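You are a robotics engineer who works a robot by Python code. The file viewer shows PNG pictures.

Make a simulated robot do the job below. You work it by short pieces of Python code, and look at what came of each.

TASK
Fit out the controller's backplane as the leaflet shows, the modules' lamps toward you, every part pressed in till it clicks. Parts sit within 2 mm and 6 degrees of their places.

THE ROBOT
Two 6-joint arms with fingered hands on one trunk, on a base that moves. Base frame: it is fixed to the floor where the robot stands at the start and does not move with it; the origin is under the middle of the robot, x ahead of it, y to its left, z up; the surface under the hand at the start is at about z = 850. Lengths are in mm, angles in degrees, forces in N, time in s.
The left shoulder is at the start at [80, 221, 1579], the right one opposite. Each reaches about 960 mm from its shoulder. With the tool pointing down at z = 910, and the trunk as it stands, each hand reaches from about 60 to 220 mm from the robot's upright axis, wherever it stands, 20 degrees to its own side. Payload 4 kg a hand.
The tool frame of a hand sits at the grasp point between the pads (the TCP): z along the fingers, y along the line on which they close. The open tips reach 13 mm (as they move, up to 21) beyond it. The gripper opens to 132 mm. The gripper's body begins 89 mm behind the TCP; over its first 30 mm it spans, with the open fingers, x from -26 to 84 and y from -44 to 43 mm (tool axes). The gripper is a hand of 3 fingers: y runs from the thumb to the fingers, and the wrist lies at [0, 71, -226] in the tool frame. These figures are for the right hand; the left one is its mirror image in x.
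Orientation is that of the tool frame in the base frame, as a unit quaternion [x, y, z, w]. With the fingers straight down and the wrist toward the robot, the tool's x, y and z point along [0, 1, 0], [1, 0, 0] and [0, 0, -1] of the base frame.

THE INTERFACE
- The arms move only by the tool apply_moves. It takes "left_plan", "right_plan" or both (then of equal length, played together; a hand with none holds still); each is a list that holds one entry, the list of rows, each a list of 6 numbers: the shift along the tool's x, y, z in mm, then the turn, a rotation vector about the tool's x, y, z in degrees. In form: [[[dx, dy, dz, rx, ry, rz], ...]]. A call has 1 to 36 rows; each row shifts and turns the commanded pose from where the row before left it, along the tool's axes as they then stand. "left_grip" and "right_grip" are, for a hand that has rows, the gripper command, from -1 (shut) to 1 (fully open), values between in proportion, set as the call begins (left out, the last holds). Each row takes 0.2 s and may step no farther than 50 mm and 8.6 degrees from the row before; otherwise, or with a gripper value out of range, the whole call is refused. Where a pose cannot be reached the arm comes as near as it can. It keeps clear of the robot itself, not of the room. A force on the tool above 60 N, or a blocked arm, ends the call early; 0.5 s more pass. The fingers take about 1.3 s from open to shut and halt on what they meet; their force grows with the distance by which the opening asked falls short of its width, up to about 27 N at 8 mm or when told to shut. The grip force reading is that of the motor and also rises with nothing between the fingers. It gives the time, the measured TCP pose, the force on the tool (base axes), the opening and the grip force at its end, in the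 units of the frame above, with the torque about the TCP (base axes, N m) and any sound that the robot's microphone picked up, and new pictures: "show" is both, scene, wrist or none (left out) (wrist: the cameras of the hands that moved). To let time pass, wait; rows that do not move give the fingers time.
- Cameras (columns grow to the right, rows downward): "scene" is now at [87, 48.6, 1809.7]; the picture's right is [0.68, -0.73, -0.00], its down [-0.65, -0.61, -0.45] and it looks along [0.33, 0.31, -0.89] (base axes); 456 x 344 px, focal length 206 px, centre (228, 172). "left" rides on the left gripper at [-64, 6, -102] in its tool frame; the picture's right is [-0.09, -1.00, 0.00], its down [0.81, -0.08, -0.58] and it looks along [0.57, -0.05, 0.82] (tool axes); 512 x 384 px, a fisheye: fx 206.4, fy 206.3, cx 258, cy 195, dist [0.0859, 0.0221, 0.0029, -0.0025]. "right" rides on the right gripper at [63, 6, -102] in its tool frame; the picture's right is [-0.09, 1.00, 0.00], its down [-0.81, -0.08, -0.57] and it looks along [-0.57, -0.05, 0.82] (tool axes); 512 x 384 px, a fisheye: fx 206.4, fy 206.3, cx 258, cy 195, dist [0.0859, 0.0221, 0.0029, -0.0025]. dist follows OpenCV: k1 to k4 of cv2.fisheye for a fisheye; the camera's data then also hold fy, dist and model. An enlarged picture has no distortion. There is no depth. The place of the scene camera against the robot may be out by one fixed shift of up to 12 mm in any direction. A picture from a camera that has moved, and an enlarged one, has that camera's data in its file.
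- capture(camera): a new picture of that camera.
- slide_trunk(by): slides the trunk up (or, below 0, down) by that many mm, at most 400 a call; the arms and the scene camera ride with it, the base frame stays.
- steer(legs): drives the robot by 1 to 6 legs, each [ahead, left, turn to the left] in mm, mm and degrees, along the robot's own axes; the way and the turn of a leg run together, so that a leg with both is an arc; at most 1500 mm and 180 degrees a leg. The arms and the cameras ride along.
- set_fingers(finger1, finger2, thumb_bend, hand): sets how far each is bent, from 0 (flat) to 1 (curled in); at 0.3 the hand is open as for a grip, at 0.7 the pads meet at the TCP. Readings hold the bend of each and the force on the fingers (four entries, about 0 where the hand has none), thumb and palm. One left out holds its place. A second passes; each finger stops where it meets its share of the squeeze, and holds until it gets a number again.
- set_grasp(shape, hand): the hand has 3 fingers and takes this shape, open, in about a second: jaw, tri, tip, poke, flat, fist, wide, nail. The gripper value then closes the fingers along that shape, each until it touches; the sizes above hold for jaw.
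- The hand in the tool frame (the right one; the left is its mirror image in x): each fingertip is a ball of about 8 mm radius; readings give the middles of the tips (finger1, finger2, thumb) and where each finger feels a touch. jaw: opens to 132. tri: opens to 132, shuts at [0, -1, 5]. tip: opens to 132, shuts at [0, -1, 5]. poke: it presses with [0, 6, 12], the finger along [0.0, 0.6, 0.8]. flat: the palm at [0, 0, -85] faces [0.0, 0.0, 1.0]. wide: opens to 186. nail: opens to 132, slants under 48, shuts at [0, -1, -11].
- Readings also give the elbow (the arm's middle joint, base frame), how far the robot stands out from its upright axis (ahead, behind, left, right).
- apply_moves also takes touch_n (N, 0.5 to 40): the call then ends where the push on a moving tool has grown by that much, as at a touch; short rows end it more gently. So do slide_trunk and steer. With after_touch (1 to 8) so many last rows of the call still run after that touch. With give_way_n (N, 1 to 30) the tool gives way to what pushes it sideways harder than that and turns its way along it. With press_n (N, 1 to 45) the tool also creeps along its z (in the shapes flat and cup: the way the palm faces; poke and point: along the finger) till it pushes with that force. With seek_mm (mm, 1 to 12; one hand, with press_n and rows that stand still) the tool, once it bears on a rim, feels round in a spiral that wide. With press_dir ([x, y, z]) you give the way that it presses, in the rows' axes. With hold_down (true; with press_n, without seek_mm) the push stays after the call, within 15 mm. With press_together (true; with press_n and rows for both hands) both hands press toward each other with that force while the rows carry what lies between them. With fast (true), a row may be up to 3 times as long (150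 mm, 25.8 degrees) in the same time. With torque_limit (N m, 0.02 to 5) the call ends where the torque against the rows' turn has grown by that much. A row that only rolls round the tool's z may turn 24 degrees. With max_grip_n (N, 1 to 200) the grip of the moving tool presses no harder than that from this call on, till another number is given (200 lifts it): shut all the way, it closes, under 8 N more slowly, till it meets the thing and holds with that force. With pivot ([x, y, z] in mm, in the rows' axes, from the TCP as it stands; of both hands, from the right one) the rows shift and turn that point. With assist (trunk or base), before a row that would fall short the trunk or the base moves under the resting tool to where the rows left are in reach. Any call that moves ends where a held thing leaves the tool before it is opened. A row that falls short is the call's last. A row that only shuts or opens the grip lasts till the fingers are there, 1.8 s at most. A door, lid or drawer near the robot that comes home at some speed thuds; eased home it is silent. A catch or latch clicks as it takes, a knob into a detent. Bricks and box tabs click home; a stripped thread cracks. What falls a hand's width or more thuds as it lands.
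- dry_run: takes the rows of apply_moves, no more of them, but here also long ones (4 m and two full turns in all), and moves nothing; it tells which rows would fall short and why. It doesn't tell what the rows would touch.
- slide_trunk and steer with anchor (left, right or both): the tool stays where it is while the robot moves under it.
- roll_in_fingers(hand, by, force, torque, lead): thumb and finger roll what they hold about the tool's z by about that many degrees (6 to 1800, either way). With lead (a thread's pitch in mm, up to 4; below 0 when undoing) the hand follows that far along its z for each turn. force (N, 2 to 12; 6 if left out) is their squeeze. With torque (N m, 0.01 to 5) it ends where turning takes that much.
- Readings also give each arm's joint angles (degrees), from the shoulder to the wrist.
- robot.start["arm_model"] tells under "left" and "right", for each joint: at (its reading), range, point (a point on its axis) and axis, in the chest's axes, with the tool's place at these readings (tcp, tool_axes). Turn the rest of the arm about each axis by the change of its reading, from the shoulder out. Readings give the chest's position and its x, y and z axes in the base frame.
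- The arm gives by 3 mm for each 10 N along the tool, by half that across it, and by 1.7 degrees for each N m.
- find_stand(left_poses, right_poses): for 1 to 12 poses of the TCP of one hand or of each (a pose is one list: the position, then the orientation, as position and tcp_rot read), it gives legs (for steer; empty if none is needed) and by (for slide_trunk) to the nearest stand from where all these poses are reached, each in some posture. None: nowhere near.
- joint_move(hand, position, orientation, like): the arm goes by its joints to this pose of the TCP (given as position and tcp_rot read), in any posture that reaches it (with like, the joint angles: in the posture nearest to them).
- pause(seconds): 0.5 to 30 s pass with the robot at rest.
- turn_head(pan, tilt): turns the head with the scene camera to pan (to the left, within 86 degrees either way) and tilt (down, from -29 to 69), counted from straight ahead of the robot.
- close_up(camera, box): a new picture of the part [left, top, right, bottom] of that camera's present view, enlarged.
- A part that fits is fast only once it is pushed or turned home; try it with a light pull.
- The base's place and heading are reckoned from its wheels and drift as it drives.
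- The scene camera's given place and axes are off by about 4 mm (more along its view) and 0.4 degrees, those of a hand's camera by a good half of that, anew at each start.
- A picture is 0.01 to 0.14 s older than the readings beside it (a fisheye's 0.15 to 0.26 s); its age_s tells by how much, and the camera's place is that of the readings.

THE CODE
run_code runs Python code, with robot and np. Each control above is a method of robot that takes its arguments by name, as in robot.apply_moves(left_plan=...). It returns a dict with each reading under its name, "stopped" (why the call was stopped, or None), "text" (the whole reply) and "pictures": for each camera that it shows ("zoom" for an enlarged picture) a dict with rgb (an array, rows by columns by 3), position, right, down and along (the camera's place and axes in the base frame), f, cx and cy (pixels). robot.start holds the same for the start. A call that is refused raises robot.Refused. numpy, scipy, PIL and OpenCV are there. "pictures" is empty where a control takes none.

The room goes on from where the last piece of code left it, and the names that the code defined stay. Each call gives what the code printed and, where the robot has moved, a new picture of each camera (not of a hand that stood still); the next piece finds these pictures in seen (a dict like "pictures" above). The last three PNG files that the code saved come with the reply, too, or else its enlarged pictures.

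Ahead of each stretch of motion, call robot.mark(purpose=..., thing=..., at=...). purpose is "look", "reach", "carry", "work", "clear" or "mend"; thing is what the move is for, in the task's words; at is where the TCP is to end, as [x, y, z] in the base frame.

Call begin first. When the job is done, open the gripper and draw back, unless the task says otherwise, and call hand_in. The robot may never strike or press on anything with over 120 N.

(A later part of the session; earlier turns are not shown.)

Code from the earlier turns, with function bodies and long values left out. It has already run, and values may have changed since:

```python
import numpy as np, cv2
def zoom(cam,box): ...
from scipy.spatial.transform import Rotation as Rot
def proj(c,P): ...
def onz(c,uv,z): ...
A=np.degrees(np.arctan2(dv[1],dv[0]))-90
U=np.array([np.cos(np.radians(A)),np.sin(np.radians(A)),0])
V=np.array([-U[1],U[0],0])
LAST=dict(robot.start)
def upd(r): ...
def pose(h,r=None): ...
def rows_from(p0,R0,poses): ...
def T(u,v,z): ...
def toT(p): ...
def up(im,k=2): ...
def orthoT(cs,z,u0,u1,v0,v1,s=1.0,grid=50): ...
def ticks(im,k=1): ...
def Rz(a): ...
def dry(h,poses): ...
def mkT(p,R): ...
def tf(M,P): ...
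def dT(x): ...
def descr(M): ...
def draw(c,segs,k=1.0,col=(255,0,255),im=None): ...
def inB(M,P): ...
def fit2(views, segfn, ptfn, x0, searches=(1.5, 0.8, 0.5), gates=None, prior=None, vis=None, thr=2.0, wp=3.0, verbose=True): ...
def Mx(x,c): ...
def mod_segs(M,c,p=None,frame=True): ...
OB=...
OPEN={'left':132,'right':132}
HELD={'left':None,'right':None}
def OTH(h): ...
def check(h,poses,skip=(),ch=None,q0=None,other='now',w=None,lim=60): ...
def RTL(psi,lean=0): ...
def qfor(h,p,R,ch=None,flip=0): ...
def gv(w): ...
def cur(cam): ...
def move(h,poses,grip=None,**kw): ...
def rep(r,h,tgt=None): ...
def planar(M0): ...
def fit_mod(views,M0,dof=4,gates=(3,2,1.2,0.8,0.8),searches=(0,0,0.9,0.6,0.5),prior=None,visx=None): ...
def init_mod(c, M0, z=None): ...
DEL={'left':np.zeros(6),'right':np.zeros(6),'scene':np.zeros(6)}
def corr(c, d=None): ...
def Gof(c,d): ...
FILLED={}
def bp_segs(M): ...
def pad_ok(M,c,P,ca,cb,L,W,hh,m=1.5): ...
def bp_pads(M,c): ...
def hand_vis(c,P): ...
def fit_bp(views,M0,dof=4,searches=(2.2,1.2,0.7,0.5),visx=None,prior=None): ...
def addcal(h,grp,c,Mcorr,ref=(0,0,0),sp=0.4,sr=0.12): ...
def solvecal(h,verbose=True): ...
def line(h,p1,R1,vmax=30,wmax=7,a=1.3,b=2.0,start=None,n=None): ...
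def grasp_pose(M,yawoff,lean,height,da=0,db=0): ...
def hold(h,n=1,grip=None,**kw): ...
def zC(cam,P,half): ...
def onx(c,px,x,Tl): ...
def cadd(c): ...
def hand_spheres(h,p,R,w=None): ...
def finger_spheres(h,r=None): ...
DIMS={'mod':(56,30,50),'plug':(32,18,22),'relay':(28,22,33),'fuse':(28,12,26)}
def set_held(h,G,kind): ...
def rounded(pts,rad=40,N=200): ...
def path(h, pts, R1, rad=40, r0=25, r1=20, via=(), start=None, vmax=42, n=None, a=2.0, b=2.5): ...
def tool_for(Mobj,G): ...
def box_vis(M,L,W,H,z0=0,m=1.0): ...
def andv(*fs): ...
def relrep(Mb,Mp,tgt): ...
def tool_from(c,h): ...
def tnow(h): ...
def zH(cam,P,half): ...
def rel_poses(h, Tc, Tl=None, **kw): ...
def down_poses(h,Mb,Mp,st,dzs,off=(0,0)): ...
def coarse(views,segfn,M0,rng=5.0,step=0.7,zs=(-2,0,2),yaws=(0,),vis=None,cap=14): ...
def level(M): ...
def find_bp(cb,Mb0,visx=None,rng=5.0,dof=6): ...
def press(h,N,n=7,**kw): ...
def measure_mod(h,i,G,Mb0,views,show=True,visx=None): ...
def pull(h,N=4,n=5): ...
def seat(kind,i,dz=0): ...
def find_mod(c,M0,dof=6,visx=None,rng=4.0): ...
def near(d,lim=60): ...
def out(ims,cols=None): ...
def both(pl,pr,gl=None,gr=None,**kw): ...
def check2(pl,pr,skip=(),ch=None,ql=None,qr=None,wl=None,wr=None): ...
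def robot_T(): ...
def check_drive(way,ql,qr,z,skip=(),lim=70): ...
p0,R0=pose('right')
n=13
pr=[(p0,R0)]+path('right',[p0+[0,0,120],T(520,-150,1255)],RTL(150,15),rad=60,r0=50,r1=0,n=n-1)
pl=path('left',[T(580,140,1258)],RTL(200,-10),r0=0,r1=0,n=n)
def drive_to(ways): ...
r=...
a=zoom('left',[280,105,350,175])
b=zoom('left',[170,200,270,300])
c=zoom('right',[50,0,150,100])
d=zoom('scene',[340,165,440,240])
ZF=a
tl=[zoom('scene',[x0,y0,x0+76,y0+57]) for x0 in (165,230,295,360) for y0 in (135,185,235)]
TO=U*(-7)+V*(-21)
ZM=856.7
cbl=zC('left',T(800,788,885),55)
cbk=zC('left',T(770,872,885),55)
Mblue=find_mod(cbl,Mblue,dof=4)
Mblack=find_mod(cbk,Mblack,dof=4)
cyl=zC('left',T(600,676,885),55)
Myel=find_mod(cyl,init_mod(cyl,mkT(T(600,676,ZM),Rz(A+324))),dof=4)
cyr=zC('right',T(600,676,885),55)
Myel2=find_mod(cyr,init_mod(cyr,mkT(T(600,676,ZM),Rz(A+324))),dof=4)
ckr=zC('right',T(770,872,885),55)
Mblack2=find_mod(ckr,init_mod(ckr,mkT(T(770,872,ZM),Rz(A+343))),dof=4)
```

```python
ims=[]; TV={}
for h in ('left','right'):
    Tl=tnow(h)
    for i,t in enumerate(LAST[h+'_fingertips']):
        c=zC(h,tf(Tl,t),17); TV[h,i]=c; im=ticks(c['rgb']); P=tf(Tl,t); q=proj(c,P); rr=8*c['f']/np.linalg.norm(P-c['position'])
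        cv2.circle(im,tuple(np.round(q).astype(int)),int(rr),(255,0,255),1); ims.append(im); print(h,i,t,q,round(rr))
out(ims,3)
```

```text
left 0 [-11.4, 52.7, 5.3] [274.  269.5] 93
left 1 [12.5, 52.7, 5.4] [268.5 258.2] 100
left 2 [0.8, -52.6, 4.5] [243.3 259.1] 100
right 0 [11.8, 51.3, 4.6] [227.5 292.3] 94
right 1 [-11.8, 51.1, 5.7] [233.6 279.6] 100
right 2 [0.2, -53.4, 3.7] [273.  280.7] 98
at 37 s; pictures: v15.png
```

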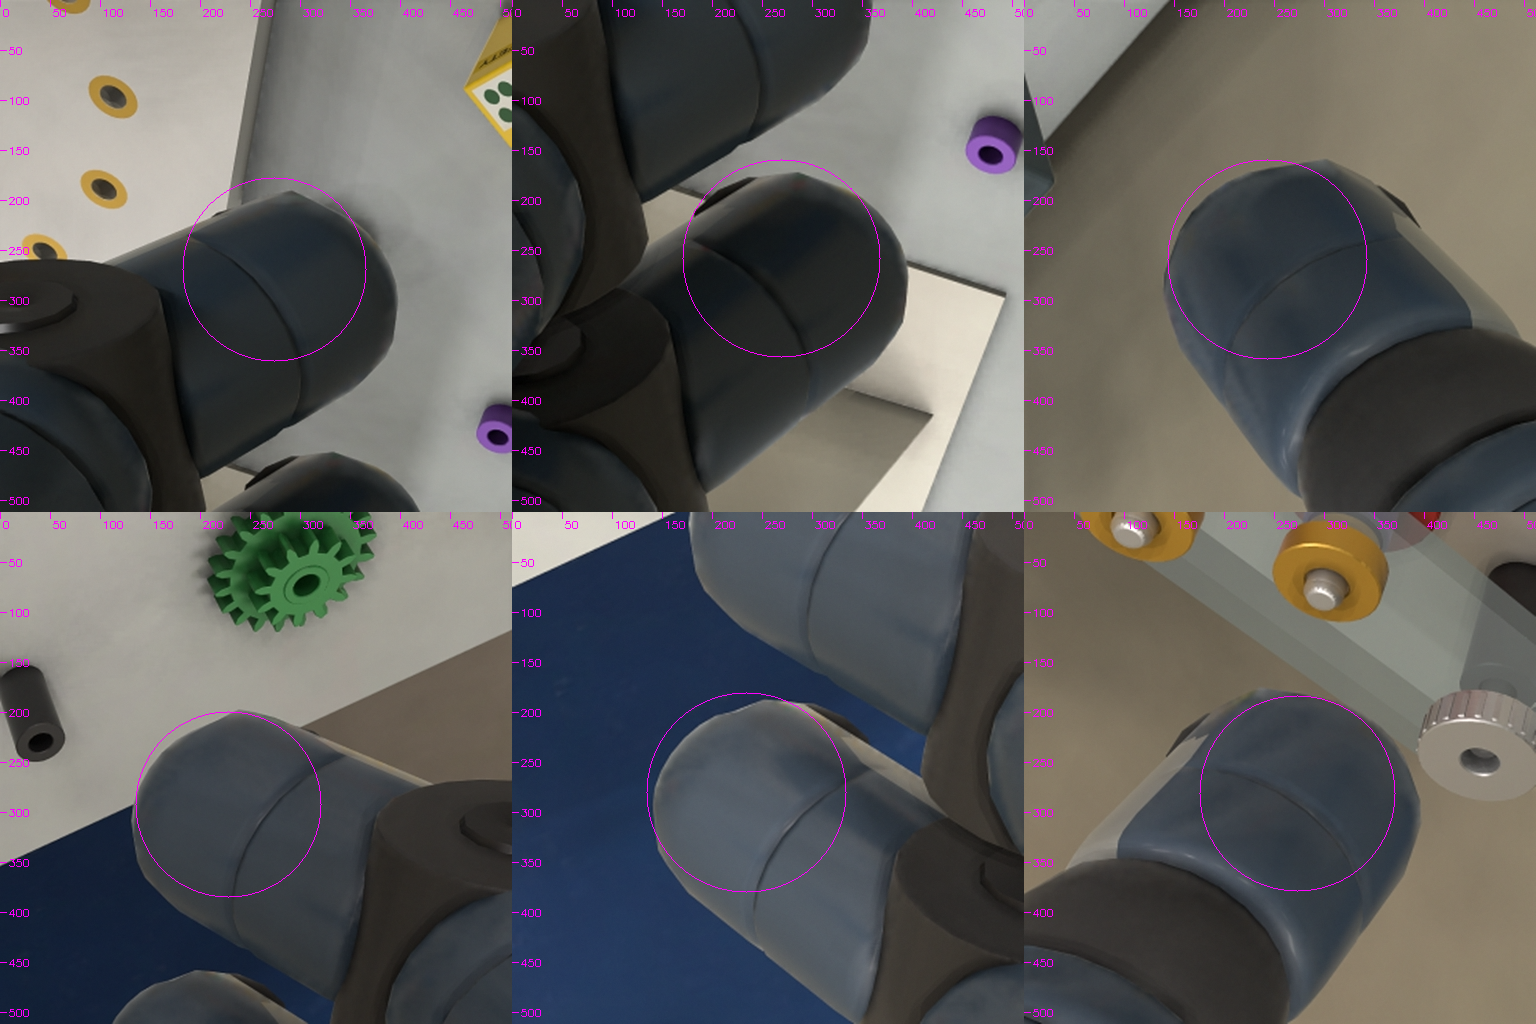

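```python
DEL['left']=np.array([-1.2,-0.6,0,0,0,0.])
def trunk(z):
    r=upd(robot.slide_trunk(by=float(z-LAST['chest position'][2]))); print('trunk',r['chest position'],r['stopped'],r['clock']); return r
OB['blue']=(802.5,792.4,0,56,30,915); OB['black']=(768.5,875,343.6,56,30,915); OB['yellow']=(601.5,682,323.5,56,30,915); OB['wfuse']=(872.5,769,-32,28,12,881)
Mblue[2,3]=ZM; Mblack=Mblack2.copy(); Mblack[2,3]=ZM
pg,Rg=grasp_pose(Mblue,180,-12,35)
robot.mark(purpose='reach',thing='blue module',at=pg.round().tolist())
r=trunk(1402)
p0=pose('left')[0]; ph=pg+[0,0,38]
pl=path('left',[pg+V*35+U*(-10)+[0,0,120],ph],Rg,rad=70,r0=0,r1=30); check('left',pl,w=80); check('left',line('left',pg,Rg,start=(ph,Rg)),skip=('blue',),w=80,q0=qfor('left',ph,Rg))
print(dry('left',pl+[(pg,Rg)]))
```

```text
trunk [-410.8, 597.9, 1401.6] None 40.0
left rows 8 bad [] end q [-12.0, 36.0, 0.0, 65.0, 2.0, -60.0, -164.0] minmargin 7.1 {'black': (49, 6), 'blue': (14, 7), 'sample': (37, 7), 'sample2': (56, 7), 'sample1': (53, 7), 'wfuse': (43, 7)}
left rows 2 bad [] end q [-12.0, 36.0, 0.0, 59.0, 2.0, -54.0, -164.0] minmargin 7.6 {'black': (42, 1), 'sample': (37, 0), 'sample2': (55, 0), 'table': (24, 1), 'sample1': (49, 1), 'wfuse': (12, 1)}
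every row is in reach
left fingertips at the last pose, as now bent (base frame): [[70.0, 1077.0, 889.0], [85.0, 1059.0, 894.0], [158.0, 1135.0, 892.0]]
at 40 s; pictures: scene, right, left
```

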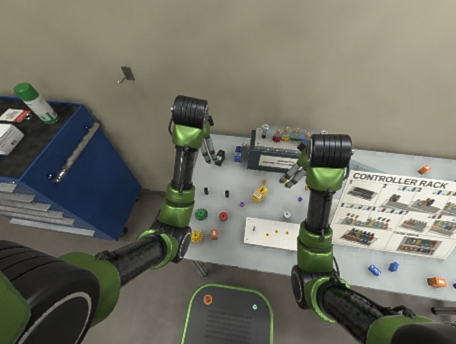

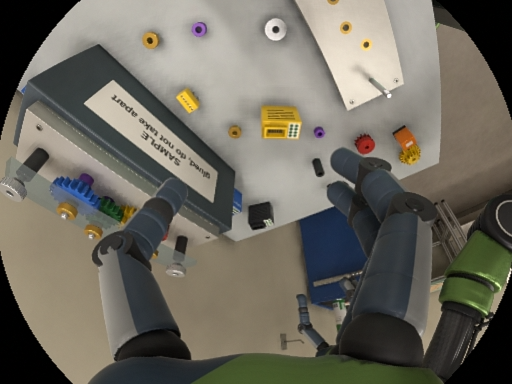

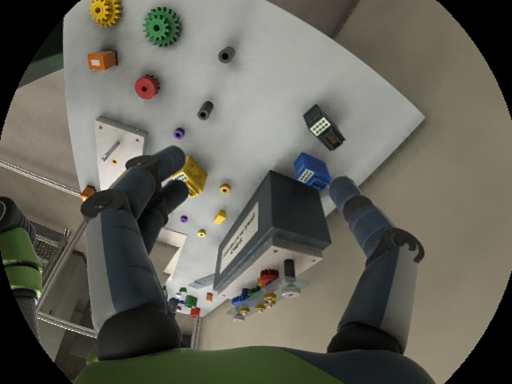

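```python
r=move('left',pl,grip=80)
def see_mod(h,M0):
    cur(h); c=zC(h,tf(M0,[0,0,32]),46); M=find_mod(c,level(M0),dof=4); print(descr(M)); out([draw(c,mod_segs(M,c))]); return M,c
def goto_seen(h,p,R):
    # p,R given in the frame of the newest picture of that hand -> pose that goes with the last reading
    Tn=mkT(*pose(h))@np.linalg.inv(tnow(h))@mkT(p,R); return Tn[:3,3],Tn[:3,:3]
Mblue2,c=see_mod('left',Mblue)
pg,Rg=grasp_pose(Mblue2,180,-12,35); print(inB(tnow('left'),pg))
```

```text
left t=42.1 stop=None uvz=[803.6, 794.1, 934.0] F=[0.0, -0.4, -0.2] w=80.4 gf=0.1 q=[-12, 36, 0, 67, 2, -61, -164] chest=1401.9 err=[1.2, 0.8, -0.1] rot=0.29
edges [0] pts [[8, 6]] med 0.015 inl 1.0
edges [585] pts [[8, 6]] med 0.047 inl 0.86
([801.23, 788.29, 853.38], [-0.26, 0.0, 0.0])
[-4.9  2.3 39.8]
at 42 s; pictures: scene, left, v16.png
```

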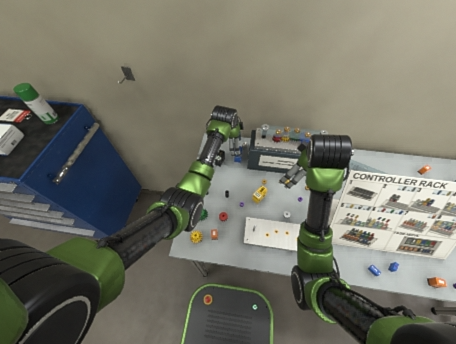

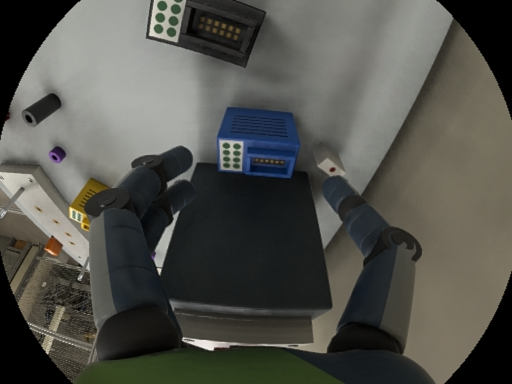

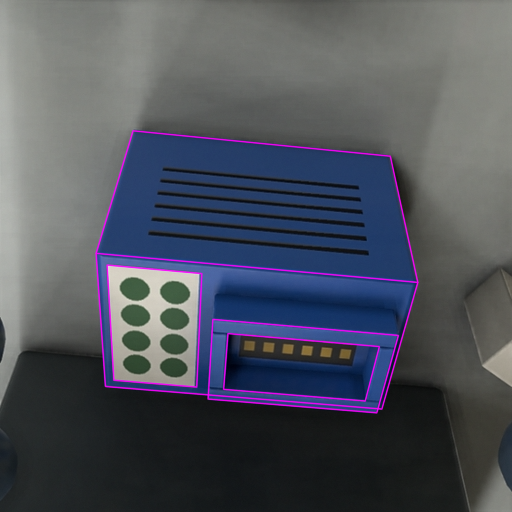

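```python
def grab(h,pg,Rg,n=3,**kw):
    p1,R1=goto_seen(h,pg,Rg)
    r=move(h,line(h,p1,R1,n=n))
    if not r['stopped']: r=hold(h,1,grip=0,**kw)
    return r
def inhand_mod(h,M0):
    cur(h); c=zC(h,tf(M0,[0,0,32]),46); M=find_mod(c,M0,dof=6); G=np.linalg.inv(tnow(h))@M
    print(descr(M),'grip point in tool',tf(G,[0,0,35]).round(1)); out([draw(c,mod_segs(M,c))]); set_held(h,G,'mod'); return M,G
r=grab('left',pg,Rg)
Mblue3,GL=inhand_mod('left',Mblue2)
```

```text
left t=43.6 stop=None uvz=[799.2, 791.3, 894.6] F=[-0.7, 1.0, -0.3] w=80.4 gf=0.0 q=[-12, 35, 0, 62, 1, -55, -163] chest=1401.9 err=[-2.1, 0.8, 0.5] rot=0.43
left t=45.5 stop=None uvz=[799.1, 792.0, 894.9] F=[0.4, 0.4, 0.2] w=51.0 gf=27.0 q=[-12, 35, 0, 62, 1, -55, -163] chest=1401.9
  >> left_mean force: [0.35, -0.02, 0.03]
  >> left_touch: [[-10.8, 29.3, 5.3], [11.5, 28.2, 4.9], [0.0, -27.8, 3.5]]
  >> right_mean force: [-0.04, 0.08, -0.02]
  tips [[-12.9, 34.3, 5.3], [12.0, 33.9, 5.2], [0.4, -33.0, 3.3]] ff [13.3, 13.3, 0.0, 0.1, 26.6, 0.0] tq [0.0, -0.03, 0.02]
edges [0] pts [[8, 0]] med 0.019 inl 1.0
edges [618] pts [[8, 0]] med 0.071 inl 0.88
([800.17, 789.55, 855.54], [-0.15, -0.49, 0.67]) grip point in tool [0.8 0.7 4.2]
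at 45 s; pictures: scene, left, v17.png
```

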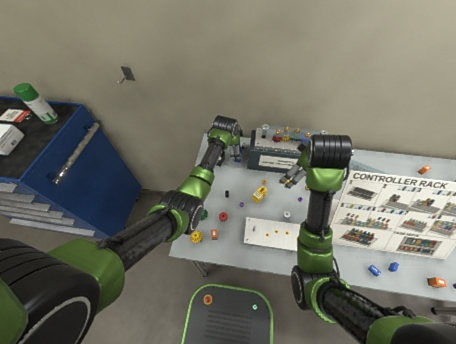

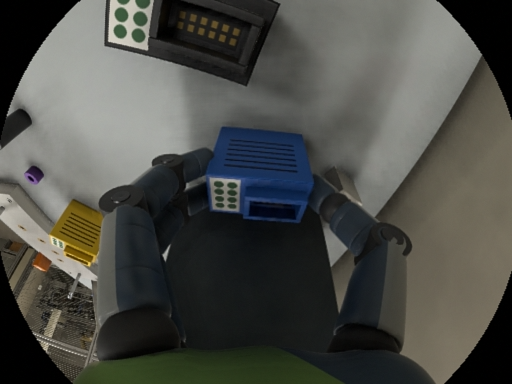

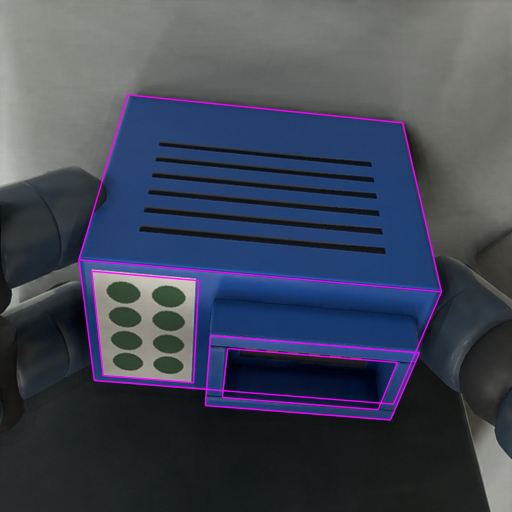

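```python
OB.pop('blue')
def pad(poses,h,n,before=0):
    return [pose(h)]*before+poses+[poses[-1]]*(n-len(poses)-before)
def RB(x,y,z):   # point given along the robot's own axes
    u,v,hd=robot_T(); a=np.radians(hd); return T(u+x*np.cos(a)-y*np.sin(a),v+x*np.sin(a)+y*np.cos(a),z)
p0=pose('left')[0]
pl=path('left',[p0+[0,0,105]+V*18,RB(470,235,1000)],RTL(205,-12),rad=45,r0=60,r1=0)
Mblack=level(Mblack); pk,Rk=grasp_pose(Mblack,180,15,35); ph=pk+[0,0,38]
pr=path('right',[T(640,800,1045),pk+[0,0,105]-U*10,ph],Rk,rad=[80,45],r0=0,r1=30)
n=len(pr)+5; print(len(pl),len(pr)); pl=pad(pl,'left',n); pr=pad(pr,'right',n,5)
OPEN['left']=51
Ql,Qr=check2(pl,pr,wr=80); check('right',line('right',pk,Rk,start=(ph,Rk)),skip=('black',),q0=Qr[-1],w=80,other=None)
print(robot.dry_run(left_plan=[rows_from(*pose('left'),pl)],right_plan=[rows_from(*pose('right'),pr)])['text'])
```

```text
12 12
left rows 17 bad [] end q [5.0, -2.0, 0.0, 133.0, -4.0, -89.0, -157.0] minmargin 7.6 {'black': (38, 1), 'post2': (49, 8), 'sample': (38, 0), 'sample2': (57, 0), 'table': (12, 0), 'sample1': (54, 0), 'wfuse': (31, 0)}
right rows 17 bad [] end q [-31.0, 42.0, 0.0, 55.0, -23.0, -61.0, -123.0] minmargin 12.2 {'black': (15, 16), 'sample': (38, 16), 'sample1': (48, 16)}
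right rows 2 bad [] end q [-31.0, 42.0, 0.0, 48.0, -25.0, -55.0, -120.0] minmargin 45.8 {'sample': (32, 1), 'table': (23, 1), 'sample1': (48, 0)}
every row is in reach
left fingertips at the last pose, as now bent (base frame): [[-221.0, 1049.0, 994.0], [-200.0, 1039.0, 998.0], [-182.0, 1105.0, 998.0]]
right fingertips at the last pose, as now bent (base frame): [[-6.0, 1113.0, 927.0], [-15.0, 1134.0, 932.0], [86.0, 1165.0, 931.0]]
at 45 s; pictures: scene
```

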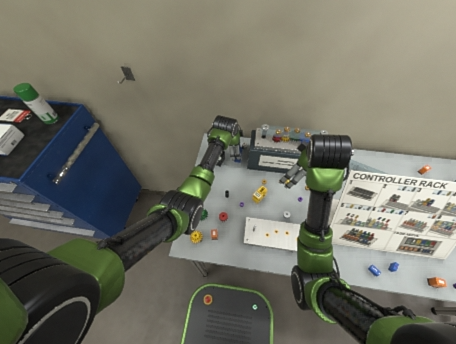

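```python
robot.mark(purpose='reach',thing='black module (left hand carries the blue one back)',at=pk.round().tolist())
r=both(pl,pr,gr=80)
Mblack2,c=see_mod('right',Mblack)
pk,Rk=grasp_pose(Mblack2,180,15,35); print(inB(tnow('right'),pk))
```

```text
left t=50.2 stop=None uvz=[541.6, 973.0, 999.2] F=[0.4, -0.7, -1.0] w=51.1 gf=27.1 q=[4, -2, 0, 133, -5, -90, -157] chest=1401.8 err=[-0.3, -2.0, -0.8] rot=0.73
  >> left_touch: [[-11.1, 28.1, 5.3], [11.0, 29.1, 4.8], [0.3, -27.2, 2.7]]
right t=50.2 stop=None uvz=[767.2, 874.9, 934.2] F=[-1.2, -0.8, -1.1] w=80.9 gf=0.1 q=[-31, 41, 0, 57, -23, -62, -123] chest=1401.8 err=[-0.1, 0.7, 0.2] rot=0.26
  >> left_touch: [[-11.1, 28.1, 5.3], [11.0, 29.1, 4.8], [0.3, -27.2, 2.7]]
edges [0] pts [[8, 6]] med 0.014 inl 1.0
edges [577] pts [[8, 6]] med 0.062 inl 0.82
([767.54, 871.05, 856.82], [-16.4, 0.0, 0.0])
[15.2  0.1 36.3]
at 50 s; pictures: scene, right, left, v18.png
```

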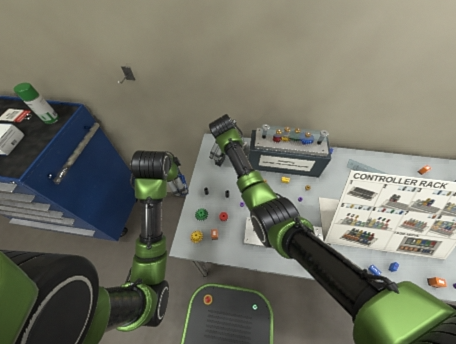

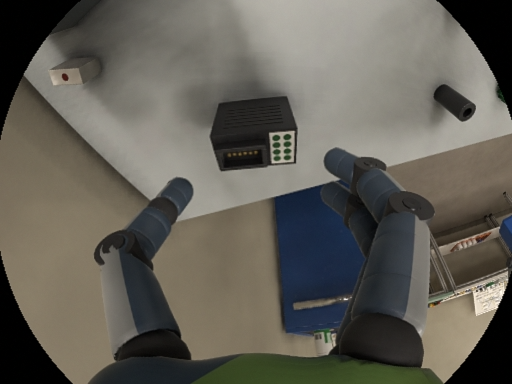

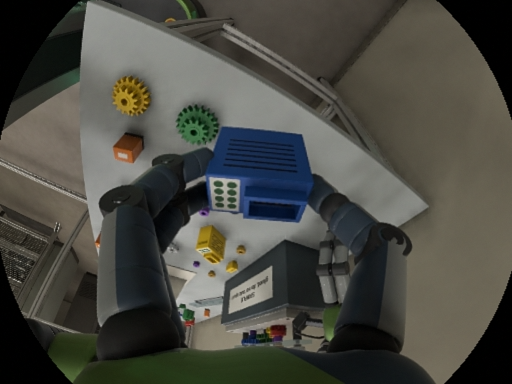

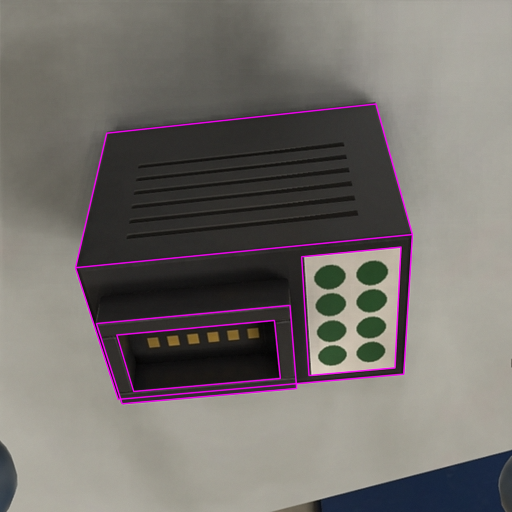

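```python
ZWF=zC('right',T(872,769,867),30); TOWF=TO.copy()
r=grab('right',pk,Rk)
Mblack3,GR=inhand_mod('right',Mblack2); OB.pop('black')
p0=pose('right')[0]
pr=path('right',[p0+[0,0,112],RB(470,-110,1010)],RTL(165,15),rad=45,r0=60,r1=0)
Qr=check('right',pr)
ql=LAST['left_joint angles']
check_drive([(70,743,0),(-70,560,0),(-70,-150,0)],ql,Qr[-1],1402)
```

```text
right t=51.1 stop=None uvz=[765.1, 870.3, 896.6] F=[0.2, 0.1, -0.5] w=80.9 gf=0.1 q=[-30, 40, 0, 52, -23, -56, -122] chest=1401.8 err=[-0.7, 0.5, 1.4] rot=0.51
  >> left_touch: [[-11.1, 29.0, 5.0], [11.5, 28.2, 4.4], [0.1, -26.7, 2.7]]
right t=53.0 stop=None uvz=[765.2, 870.3, 896.3] F=[-0.3, -0.1, -0.5] w=50.5 gf=27.1 q=[-30, 40, 0, 52, -23, -56, -121] chest=1401.8
  >> left_mean force: [-0.2, 0.09, -1.02]
  >> left_touch: [[-10.7, 28.1, 5.3], [11.6, 29.7, 4.7], [0.4, -27.1, 3.0]]
  >> right_mean force: [-0.06, 0.07, 0.02]
  >> right_touch: [[12.0, 28.0, 4.3], [-12.4, 28.1, 5.5], [0.1, -28.7, 3.7]]
  tips [[12.7, 32.3, 4.9], [-12.1, 32.7, 5.7], [-0.8, -32.9, 3.8]] ff [12.5, 13.1, 0.0, 0.0, 25.5, 0.1] tq [0.01, 0.04, 0.01]
edges [0] pts [[8, 0]] med 0.018 inl 1.0
edges [508] pts [[8, 0]] med 0.05 inl 0.92
([766.41, 869.82, 856.97], [-16.12, 0.3, -0.37]) grip point in tool [ 1.4 -0.4  4.8]
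right rows 12 bad [] end q [-13.0, -0.0, 0.0, 132.0, -7.0, -90.0, -150.0] minmargin 14.9 {'yellow': (53, 8), 'sample': (27, 0), 'sample2': (47, 5), 'table': (14, 0), 'sample1': (36, 5)}
{('r', 'yellow'): (69, [70.0, 743.0, 0.0]), ('r', 'leaf'): (36, [-47.0, 590.0, 0.0]), ('r', 'gp2'): (49, [-41.0, 598.0, 0.0]), ('l', 'gp1'): (50, [-70.0, 471.0, 0.0]), ('l', 'gp2'): (49, [-70.0, 235.0, 0.0]), ('l', 'leaf'): (49, [-70.0, -150.0, 0.0]), ('r', 'gray_in'): (60, [-70.0, -2.0, 0.0])}
at 53 s; pictures: scene, right, v19.png
```

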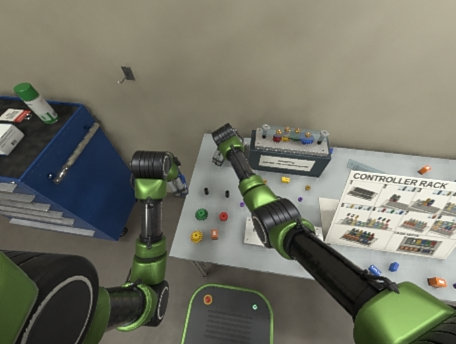

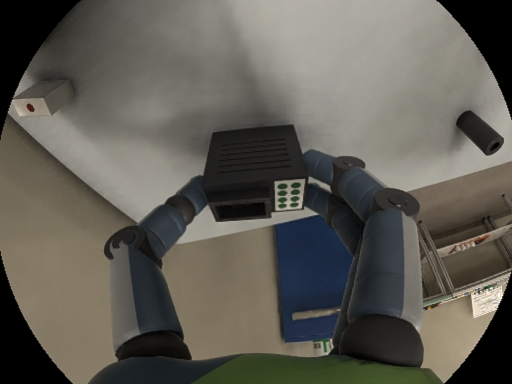

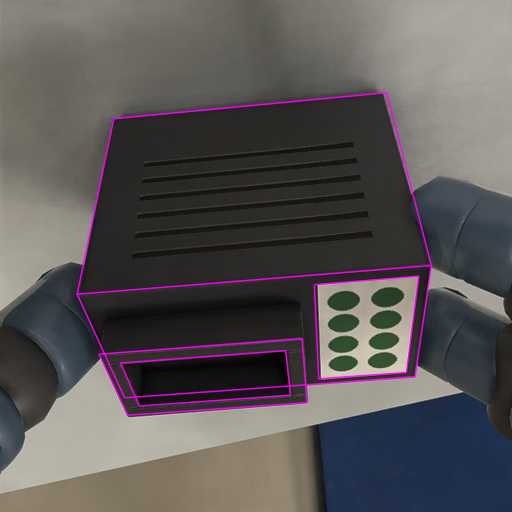

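```python
pr=path('right',[p0+[0,0,112]+V*15-U*12,T(660,790,1010),RB(465,-110,1010)],RTL(165,15),rad=[45,60],r0=60,r1=0)
Qr=check('right',pr); check_drive([(70,743,0),(-80,600,0),(-80,-150,0)],ql,Qr[-1],1402)
robot.mark(purpose='carry',thing='black module to slot 2',at=T(500,-170,910).round().tolist())
r=move('right',pr)
def drive(ways):
    global TO
    v0=robot_T()[1]; r=drive_to(ways); dv=robot_T()[1]-v0; TO=TO-V*dv*0.028; print('now',np.round(robot_T(),1)); return r
if not r['stopped']: r=drive([(-80,600,0),(-80,-150,0)])
```

```text
right rows 13 bad [] end q [-13.0, -1.0, 0.0, 133.0, -7.0, -90.0, -149.0] minmargin 14.2 {'yellow': (53, 9), 'sample': (29, 0), 'table': (13, 0), 'sample1': (45, 0)}
{('r', 'gp2'): (59, [-61.0, 618.0, 0.0]), ('r', 'leaf'): (63, [-80.0, 538.0, 0.0]), ('l', 'gp1'): (55, [-80.0, 475.0, 0.0]), ('l', 'gp2'): (55, [-80.0, 225.0, 0.0]), ('l', 'leaf'): (58, [-80.0, 194.0, 0.0])}
right t=56.8 stop=None uvz=[535.7, 630.8, 1009.1] F=[0.4, 0.0, -0.8] w=50.5 gf=27.5 q=[-13, -1, 0, 134, -7, -90, -149] chest=1400.5 err=[0.9, 0.7, -0.9] rot=0.38
  >> left_touch: [[-10.9, 27.9, 5.0], [12.3, 29.1, 4.8], [1.0, -28.4, 3.1]]
  >> right_touch: [[11.5, 27.8, 4.9], [-11.9, 28.9, 5.5], [-0.5, -28.0, 2.4]]
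legs [[-150.0, -144.0, 0.0], [0.0, -750.0, 0.0]] stop None t 62.3 at [ -81.6 -138.2   -0.8]
now [ -81.6 -162.8   -0.8]
at 62 s; pictures: scene, right, left
```

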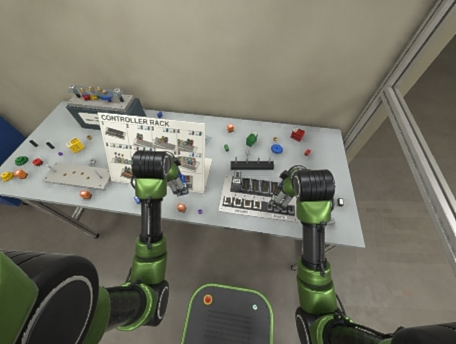

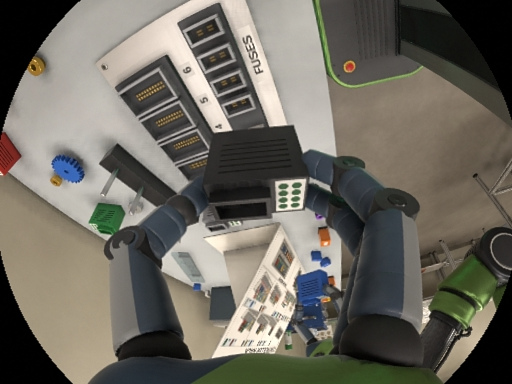

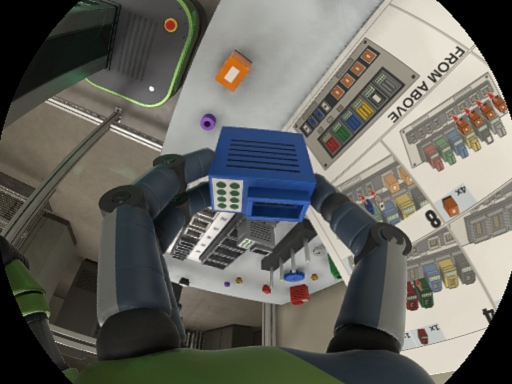

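```python
BPT=(501.0,-230.5,-0.5); ZB=867.8
def MB_map(): return mkT(T(BPT[0],BPT[1],ZB),Rz(A+BPT[2]))
def register(Mb):
    global A,U,V,TO
    old=toT(Mb[:3,3]); yaw=np.degrees(np.arctan2(Mb[1,0],Mb[0,0])); dA=yaw-BPT[2]-A; A=yaw-BPT[2]
    U=np.array([np.cos(np.radians(A)),np.sin(np.radians(A)),0]); V=np.array([-U[1],U[0],0])
    TO=Mb[:3,3]-U*BPT[0]-V*BPT[1]; TO[2]=0; print('registered: map was off by',(old[:2]-BPT[:2]).round(1),round(dA,2),'robot',np.round(robot_T(),1))
def occl(Mb0,extra=()):
    vs=[box_vis(Mb0@F,*DIMS[k][:2],DIMS[k][2]+(8 if k=='mod' else 0),m=2) for F,k in FILLED.values()]+list(extra)
    return andv(*vs) if vs else None
def bp_scene():
    cur('scene'); M0=MB_map(); cs=[zC('scene',tf(M0,[-45,b,0]),115) for b in (70,-70)]
    M1=coarse(cs,lambda M,c:bp_segs(M),M0,rng=36,step=1.5,zs=(0,),yaws=(-1,0,1),vis=occl(M0))
    M=fit_bp(cs,M1,dof=4,searches=(2,1.2,0.8),visx=occl(M1),prior=lambda y:np.array([y[2]*5])); print(descr(M)); return M,cs
Ms,cs=bp_scene()
cur('right'); cur('left')
cb=[zC('right',tf(Ms,v[:3]),v[3]) for v in [(0,-75,8,58),(-87,-90,5,55)]]
Mb=find_bp(cb,Ms,occl(Ms,[box_vis(tnow('right')@GR,56,30,58)]),rng=8); print(descr(Mb)); register(Mb)
a=zoom('left',[285,35,425,175]); b=zoom('left',[325,135,465,275])
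out([draw(cb[0],bp_segs(Mb)),draw(cs[0],bp_segs(Ms))]); out([up(np.rot90(a['rgb'],2),1.5),up(np.rot90(b['rgb'],2),1.5)])
```

```text
edges [845, 831] pts [[32], [21]] med 0.124 inl 0.82
([488.4, -231.05, 867.81], [-1.24, 0.0, 0.0])
edges [966, 899] pts [[60], [32]] med 0.034 inl 0.98
([494.91, -228.8, 867.9], [-1.37, 0.03, -0.01])
registered: map was off by [-6.1  1.7] -0.87 robot [ -76.4 -173.3    0.1]
at 62 s; pictures: v20.png, v21.png
```

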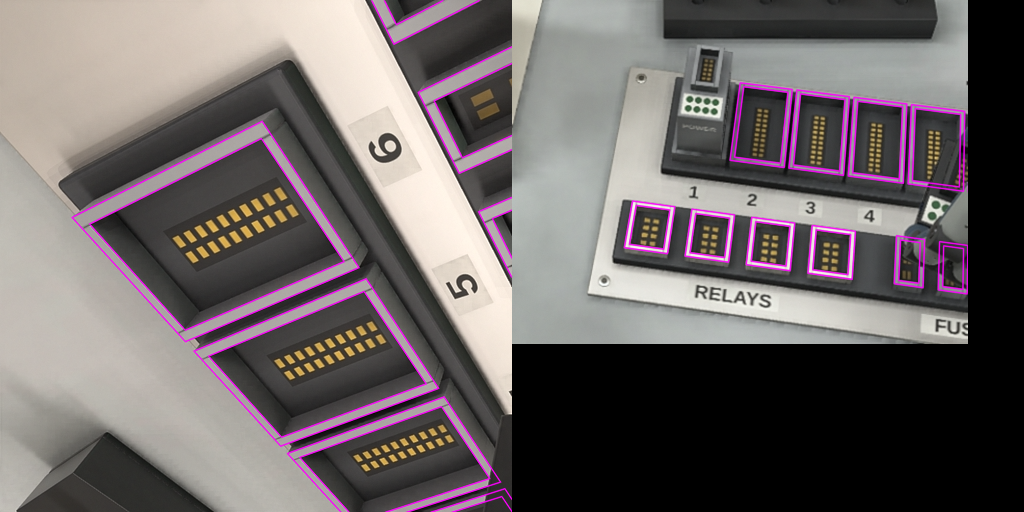

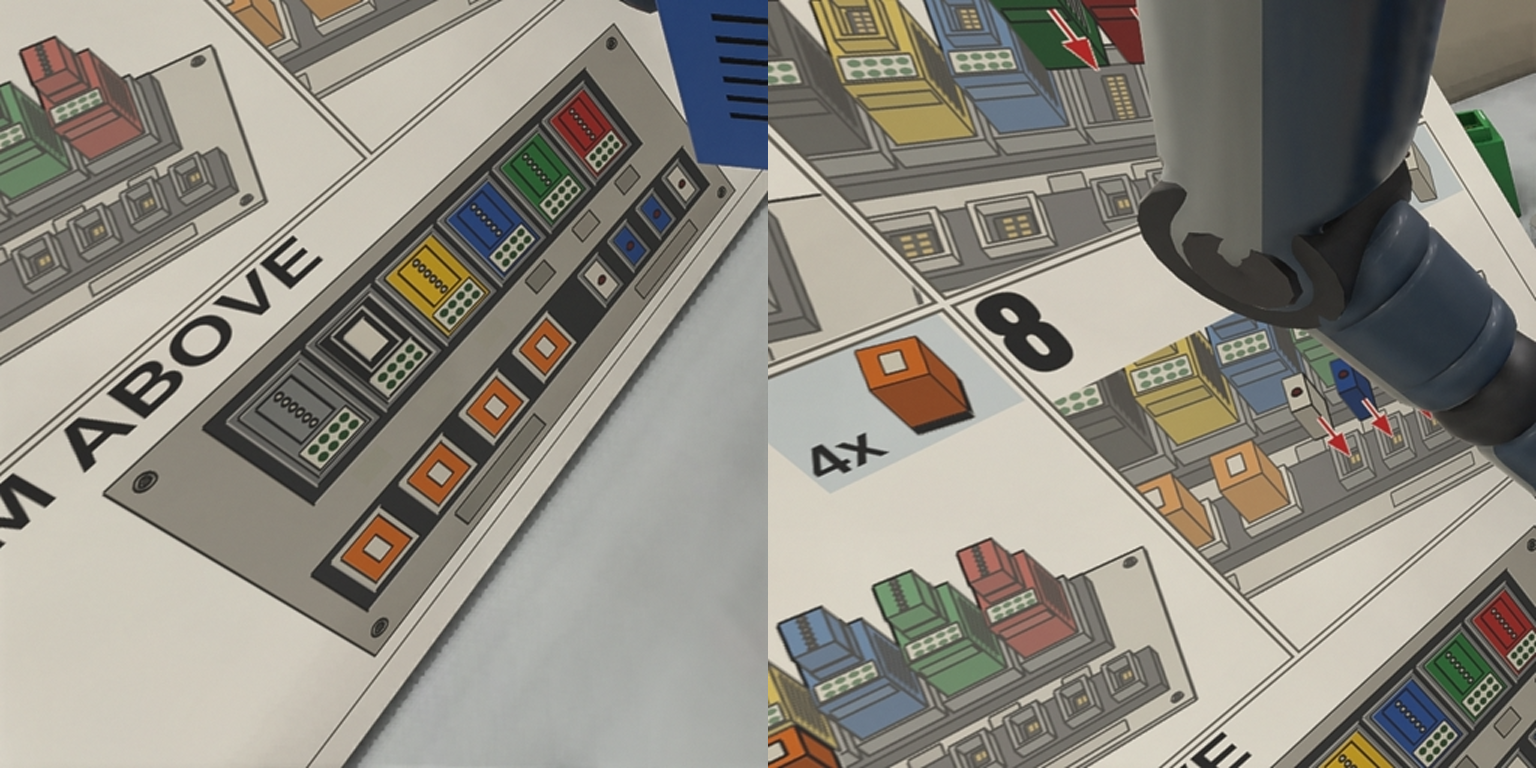

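```python
def measure_mod(h,i,G,Mb0,views,visx=None,rng=5):
    cur(h); Tl=tnow(h)
    c=zC(h,tf(Tl@G,[0,0,30]),46)
    Mp=find_mod(c,Tl@G,visx=occl(Mb0)); G2=np.linalg.inv(Tl)@Mp; d=np.linalg.inv(G)@G2; print('slip',d[:3,3].round(2).tolist(),np.degrees(Rot.from_matrix(d[:3,:3]).as_rotvec()).round(2).tolist())
    cb=[zC(h,tf(Mb0,v[:3]),v[3]) for v in views]
    Mb=find_bp(cb,Mb0,occl(Mb0,[box_vis(Mp,56,30,58)]),rng=rng); print(descr(Mb))
    E=relrep(Mb,Mp,seat('m',i))
    out([draw(c,mod_segs(Mp,c)+bp_segs(Mb),1.0)]+[draw(x,bp_segs(Mb),1.0) for x in cb[:1]])
    return Mp,Mb,G2,E,cb
import io,contextlib
_f2=fit2
def fit2(*a,**k):
    buf=io.StringIO()
    with contextlib.redirect_stdout(buf): x=_f2(*a,**k)
    s=buf.getvalue()
    if 'edges [0]' not in s: print(s,end='')
    return x
def rep(r,h,tgt=None):
    p,R=pose(h,r); st=r['stopped']; s=f"{h} t={r['clock']} stop={st and st[:90]} uvz={toT(p).round(1).tolist()} F={r[h+'_force']} w={r[h+'_grip_width']} q={np.round(r[h+'_joint angles']).astype(int).tolist()} chest={r['chest position'][2]}"
    if tgt is not None:
        e=p-tgt[0]; s+=f" err={np.round([e@U,e@V,e[2]],1).tolist()}"
    print(s)
    for ln in r['text'].split('\n'):
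        if (':' not in ln or ln.split(':')[0] not in robot.start) and 'joints allow' not in ln and '_touch' not in ln and not ln.startswith(OTH(h)+'_mean') and not ln.startswith('stopped'): print('  >>',ln)
MBP=level(Mb)
ph,Rh=tool_for(MBP@seat('m',1,21),GR)
pr=path('right',[ph+[0,0,62]-V*8,ph],Rh,rad=40,r0=0,r1=35); check('right',pr)
r=move('right',pr)
VW=[(0,0,8,55),(-87,30,5,50),(0,-50,8,40)]
Mp,Mb,GR,E,cb=measure_mod('right',1,GR,MBP,VW)
```

```text
right rows 7 bad [] end q [-21.0, 14.0, 0.0, 100.0, -3.0, -71.0, -153.0] minmargin 17.0 {'pins': (31, 6), 'plate': (8, 6), 'table': (33, 6), 'gray_in': (5, 6)}
right t=64.7 stop=None uvz=[499.9, -170.9, 931.5] F=[-0.6, -0.9, -0.4] w=50.6 q=[-21, 13, 0, 101, -3, -71, -153] chest=1401.9 err=[-1.2, -0.4, -0.2]
edges [506] pts [[8, 0]] med 0.066 inl 0.83
slip [-0.14, 0.24, 0.48] [0.64, -0.23, 0.13]
edges [874, 645, 809] pts [[62], [24], [51]] med 0.05 inl 0.98
([501.66, -233.05, 867.71], [-0.54, 0.01, 0.09])
part vs seat: da,db,dz [0.51, 3.02, 22.15] roll,pitch,yaw [0.75, -0.48, 0.13]
at 65 s; pictures: scene, right, v22.png
```

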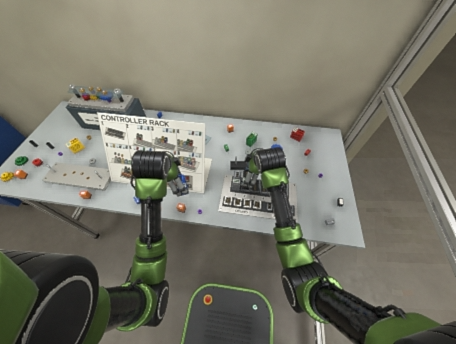

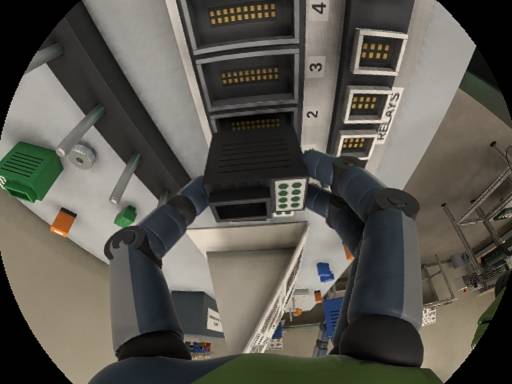

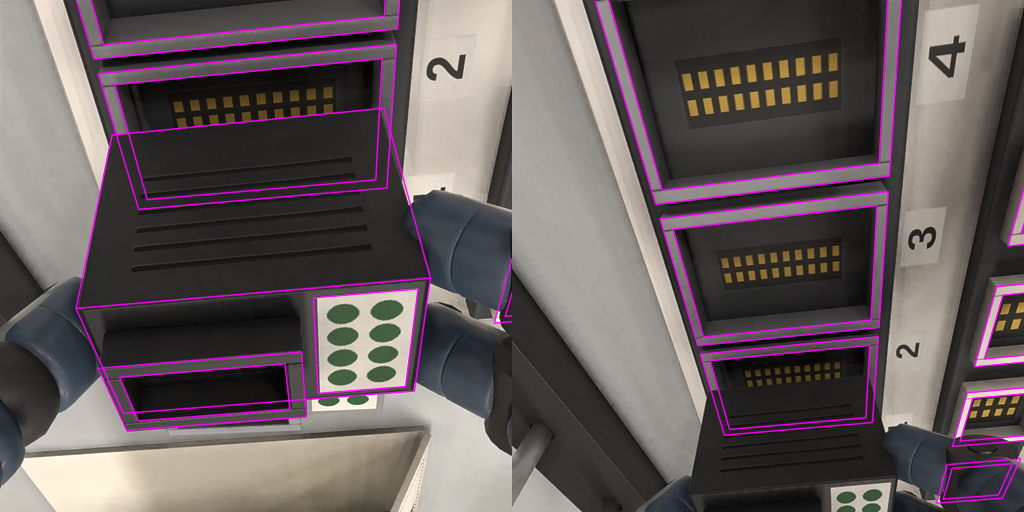

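```python
def enter(h,Mb,Mp,st,dzs,touch=7):
    z0=pose(h)[0][2]; dz0=(np.linalg.inv(Mb@st)@Mp)[2,3]
    r=move(h,down_poses(h,Mb,Mp,st,dzs),touch_n=touch); est=dz0+pose(h)[0][2]-z0; print('est dz',round(est,1)); return r,est
r,est=enter('right',Mb,Mp,seat('m',1),[19.5,16,12.5,9.5,7,5])
MBP=level(Mb)
if est<7.8:
    robot.mark(purpose='work',thing='press the black module home in slot 2',at=(pose('right')[0]-[0,0,6]).round().tolist())
    r=press('right',24,n=8)
Mp,Mb,GR,E,cb=measure_mod('right',1,GR,MBP,VW)
```

```text
right t=66.2 stop=None uvz=[502.0, -173.0, 918.7] F=[0.1, -0.8, 3.3] w=51.0 q=[-21, 13, 0, 99, -3, -70, -153] chest=1402.0 err=[2.3, 0.4, 4.3]
est dz 9.3
edges [513] pts [[8, 0]] med 0.073 inl 0.92
slip [-0.28, -0.82, 0.46] [-0.38, 0.41, 0.19]
edges [823, 613, 790] pts [[44], [14], [40]] med 0.049 inl 0.95
([501.1, -233.17, 866.39], [-0.49, -0.06, 0.12])
part vs seat: da,db,dz [-0.89, -1.32, 10.08] roll,pitch,yaw [-0.22, 0.4, 0.33]
at 66 s; pictures: scene, right, v23.png
```

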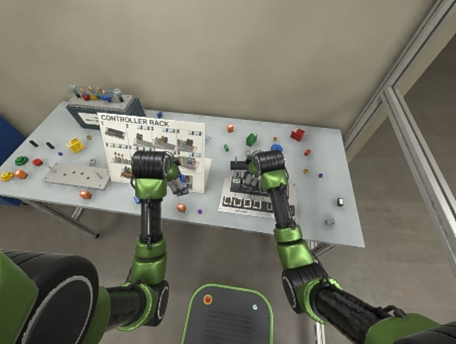

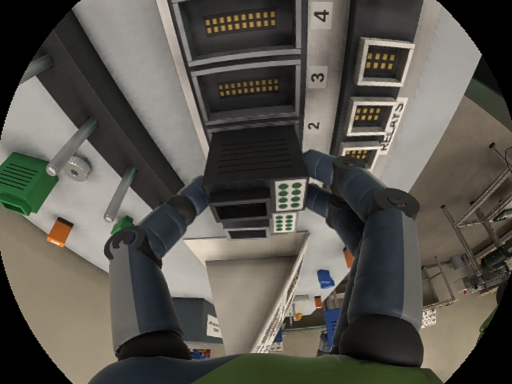

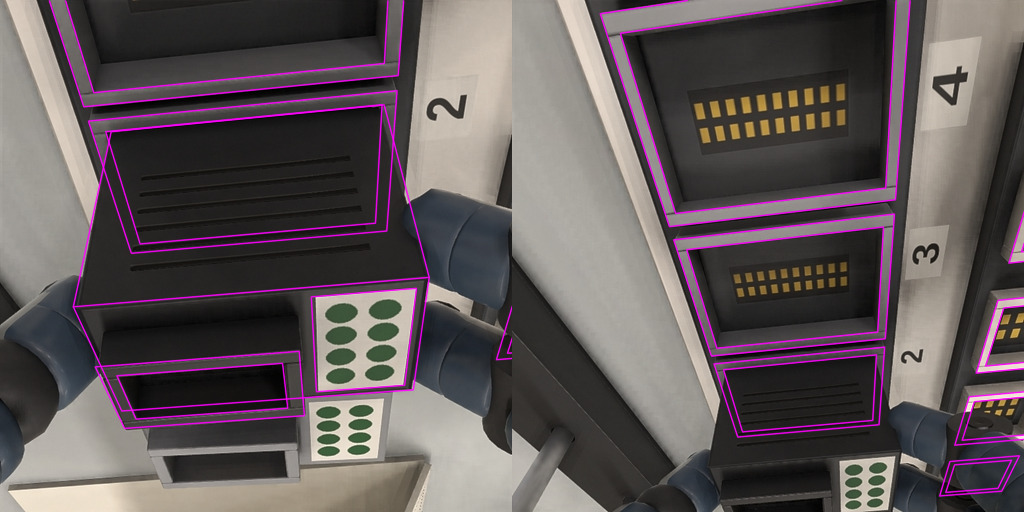

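```python
def press_fix(h,Mb,Mp,st,N=24,n=9,gain=1.0,**kw):
    E=np.linalg.inv(Mb@st)@Mp
    p1,R1=rel_poses(h,Mb@st@dT([E[0,3]*(1-gain),E[1,3]*(1-gain),E[2,3],0,0,0])@np.linalg.inv(Mp))
    rows=rows_from(*pose(h),[(p1,R1)])+[[0.]*6]*(n-1); d=R1.T@np.array([0,0,-1.])
    r=upd(robot.apply_moves(**{h+'_plan':[rows]},press_n=N,press_dir=[float(x) for x in d],**kw)); rep(r,h); return r
robot.mark(purpose='work',thing='press the black module home in slot 2',at=(pose('right')[0]-[0,0,10]).round().tolist())
r=press_fix('right',Mb,Mp,seat('m',1),gain=0.85)
Mp,Mb,GR,E,cb=measure_mod('right',1,GR,MBP,VW)
```

```text
right t=68.2 stop=None uvz=[501.0, -173.4, 908.1] F=[-1.2, -4.4, 21.0] w=51.0 q=[-21, 13, 0, 97, -3, -68, -152] chest=1402.0
  >> right_mean force: [-2.31, -4.25, 16.22]
  >> heard: snap
edges [538] pts [[8, 0]] med 0.076 inl 0.97
slip [-0.79, 1.18, 0.89] [0.67, 0.01, 0.03]
edges [835, 830, 808] pts [[42], [22], [40]] med 0.059 inl 0.94
([500.36, -234.18, 867.81], [-0.47, 0.1, 0.1])
part vs seat: da,db,dz [-0.08, 0.55, 0.32] roll,pitch,yaw [0.8, -0.05, -0.3]
at 68 s; pictures: scene, right, v24.png
```

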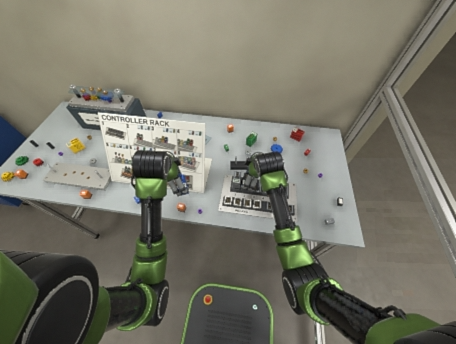

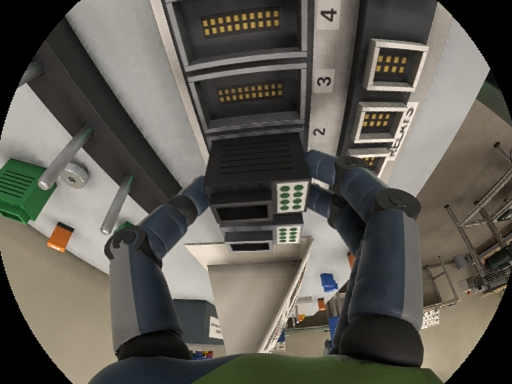

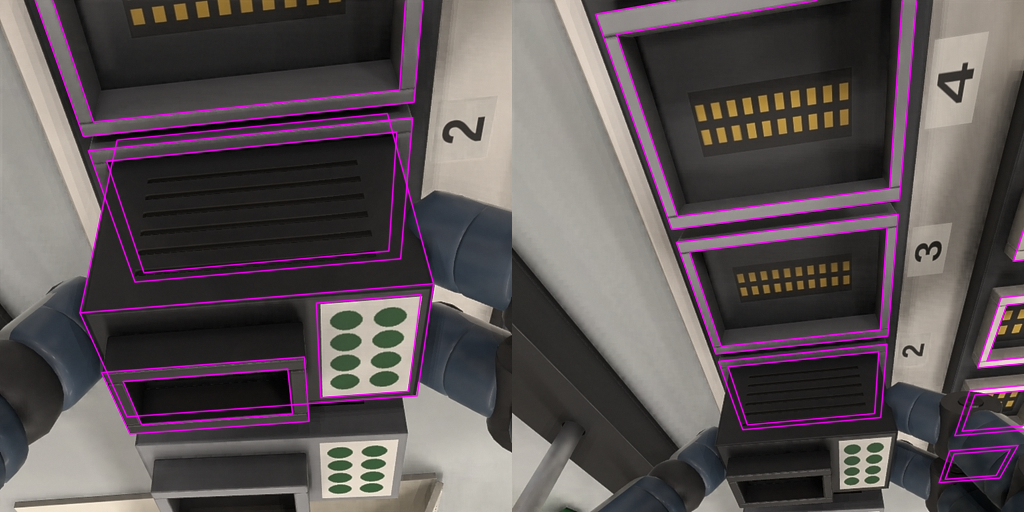

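```python
def fill(kind,i,k):
    FILLED[(kind,i)]=(seat(kind,i),k); Mm=MB_map()@seat(kind,i); t=toT(Mm[:3,3]); L,W,H=DIMS[k]
    OB[f'{kind}{i}']=(t[0],t[1],BPT[2],L,W,t[2]+H)
    if kind=='m': OB[f'mf{i}']=(t[0]+9,t[1],BPT[2],33,19,t[2]+57.5)
OB.pop('gray_in'); fill('m',0,'mod'); fill('m',1,'mod'); HELD['right']=None
def release_path(h,pts,R1,up0=7,**kw):
    p0,R0=pose(h); s=(p0+[0,0,up0+2],R0)
    return [(p0+[0,0,up0],R0),s]+path(h,pts,R1,start=s,**kw)
register(Mb); MBP=MB_map()
p0=pose('right')[0]
pr=release_path('right',[p0+[0,0,75]-V*10,T(400,-410,1005)],RTL(150,15),rad=40,r0=35,r1=0)
ph,Rh=tool_for(MBP@seat('m',3,21),GL)
pl=path('left',[T(420,-60,1005),ph+[0,0,72],ph],Rh,rad=[60,32],r0=0,r1=45)
n=max(len(pr),len(pl)+4); pr=pad(pr,'right',n); pl=pad(pl,'left',n,n-len(pl))
check2(pl,pr,wr=78)
```

```text
registered: map was off by [-0.6 -3.7] 0.03 robot [ -75.7 -169.4    0.1]
left rows 16 bad [] end q [-30.0, 20.0, 0.0, 91.0, -10.0, -71.0, -146.0] minmargin 15.3 {'leaf': (36, 6), 'pins': (38, 15), 'plate': (8, 15), 'table': (33, 15), 'm0': (43, 9), 'mf0': (38, 10), 'm1': (42, 11), 'mf1': (35, 10)}
right rows 16 bad [] end q [6.0, -2.0, 0.0, 133.0, -4.0, -89.0, -152.0] minmargin 14.3 {'pins': (16, 0), 'plate': (17, 0), 'table': (42, 0), 'm0': (12, 0), 'mf0': (27, 0), 'm1': (9, 0), 'mf1': (12, 0)}
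at 68 s; pictures: none, as the robot has not moved
```

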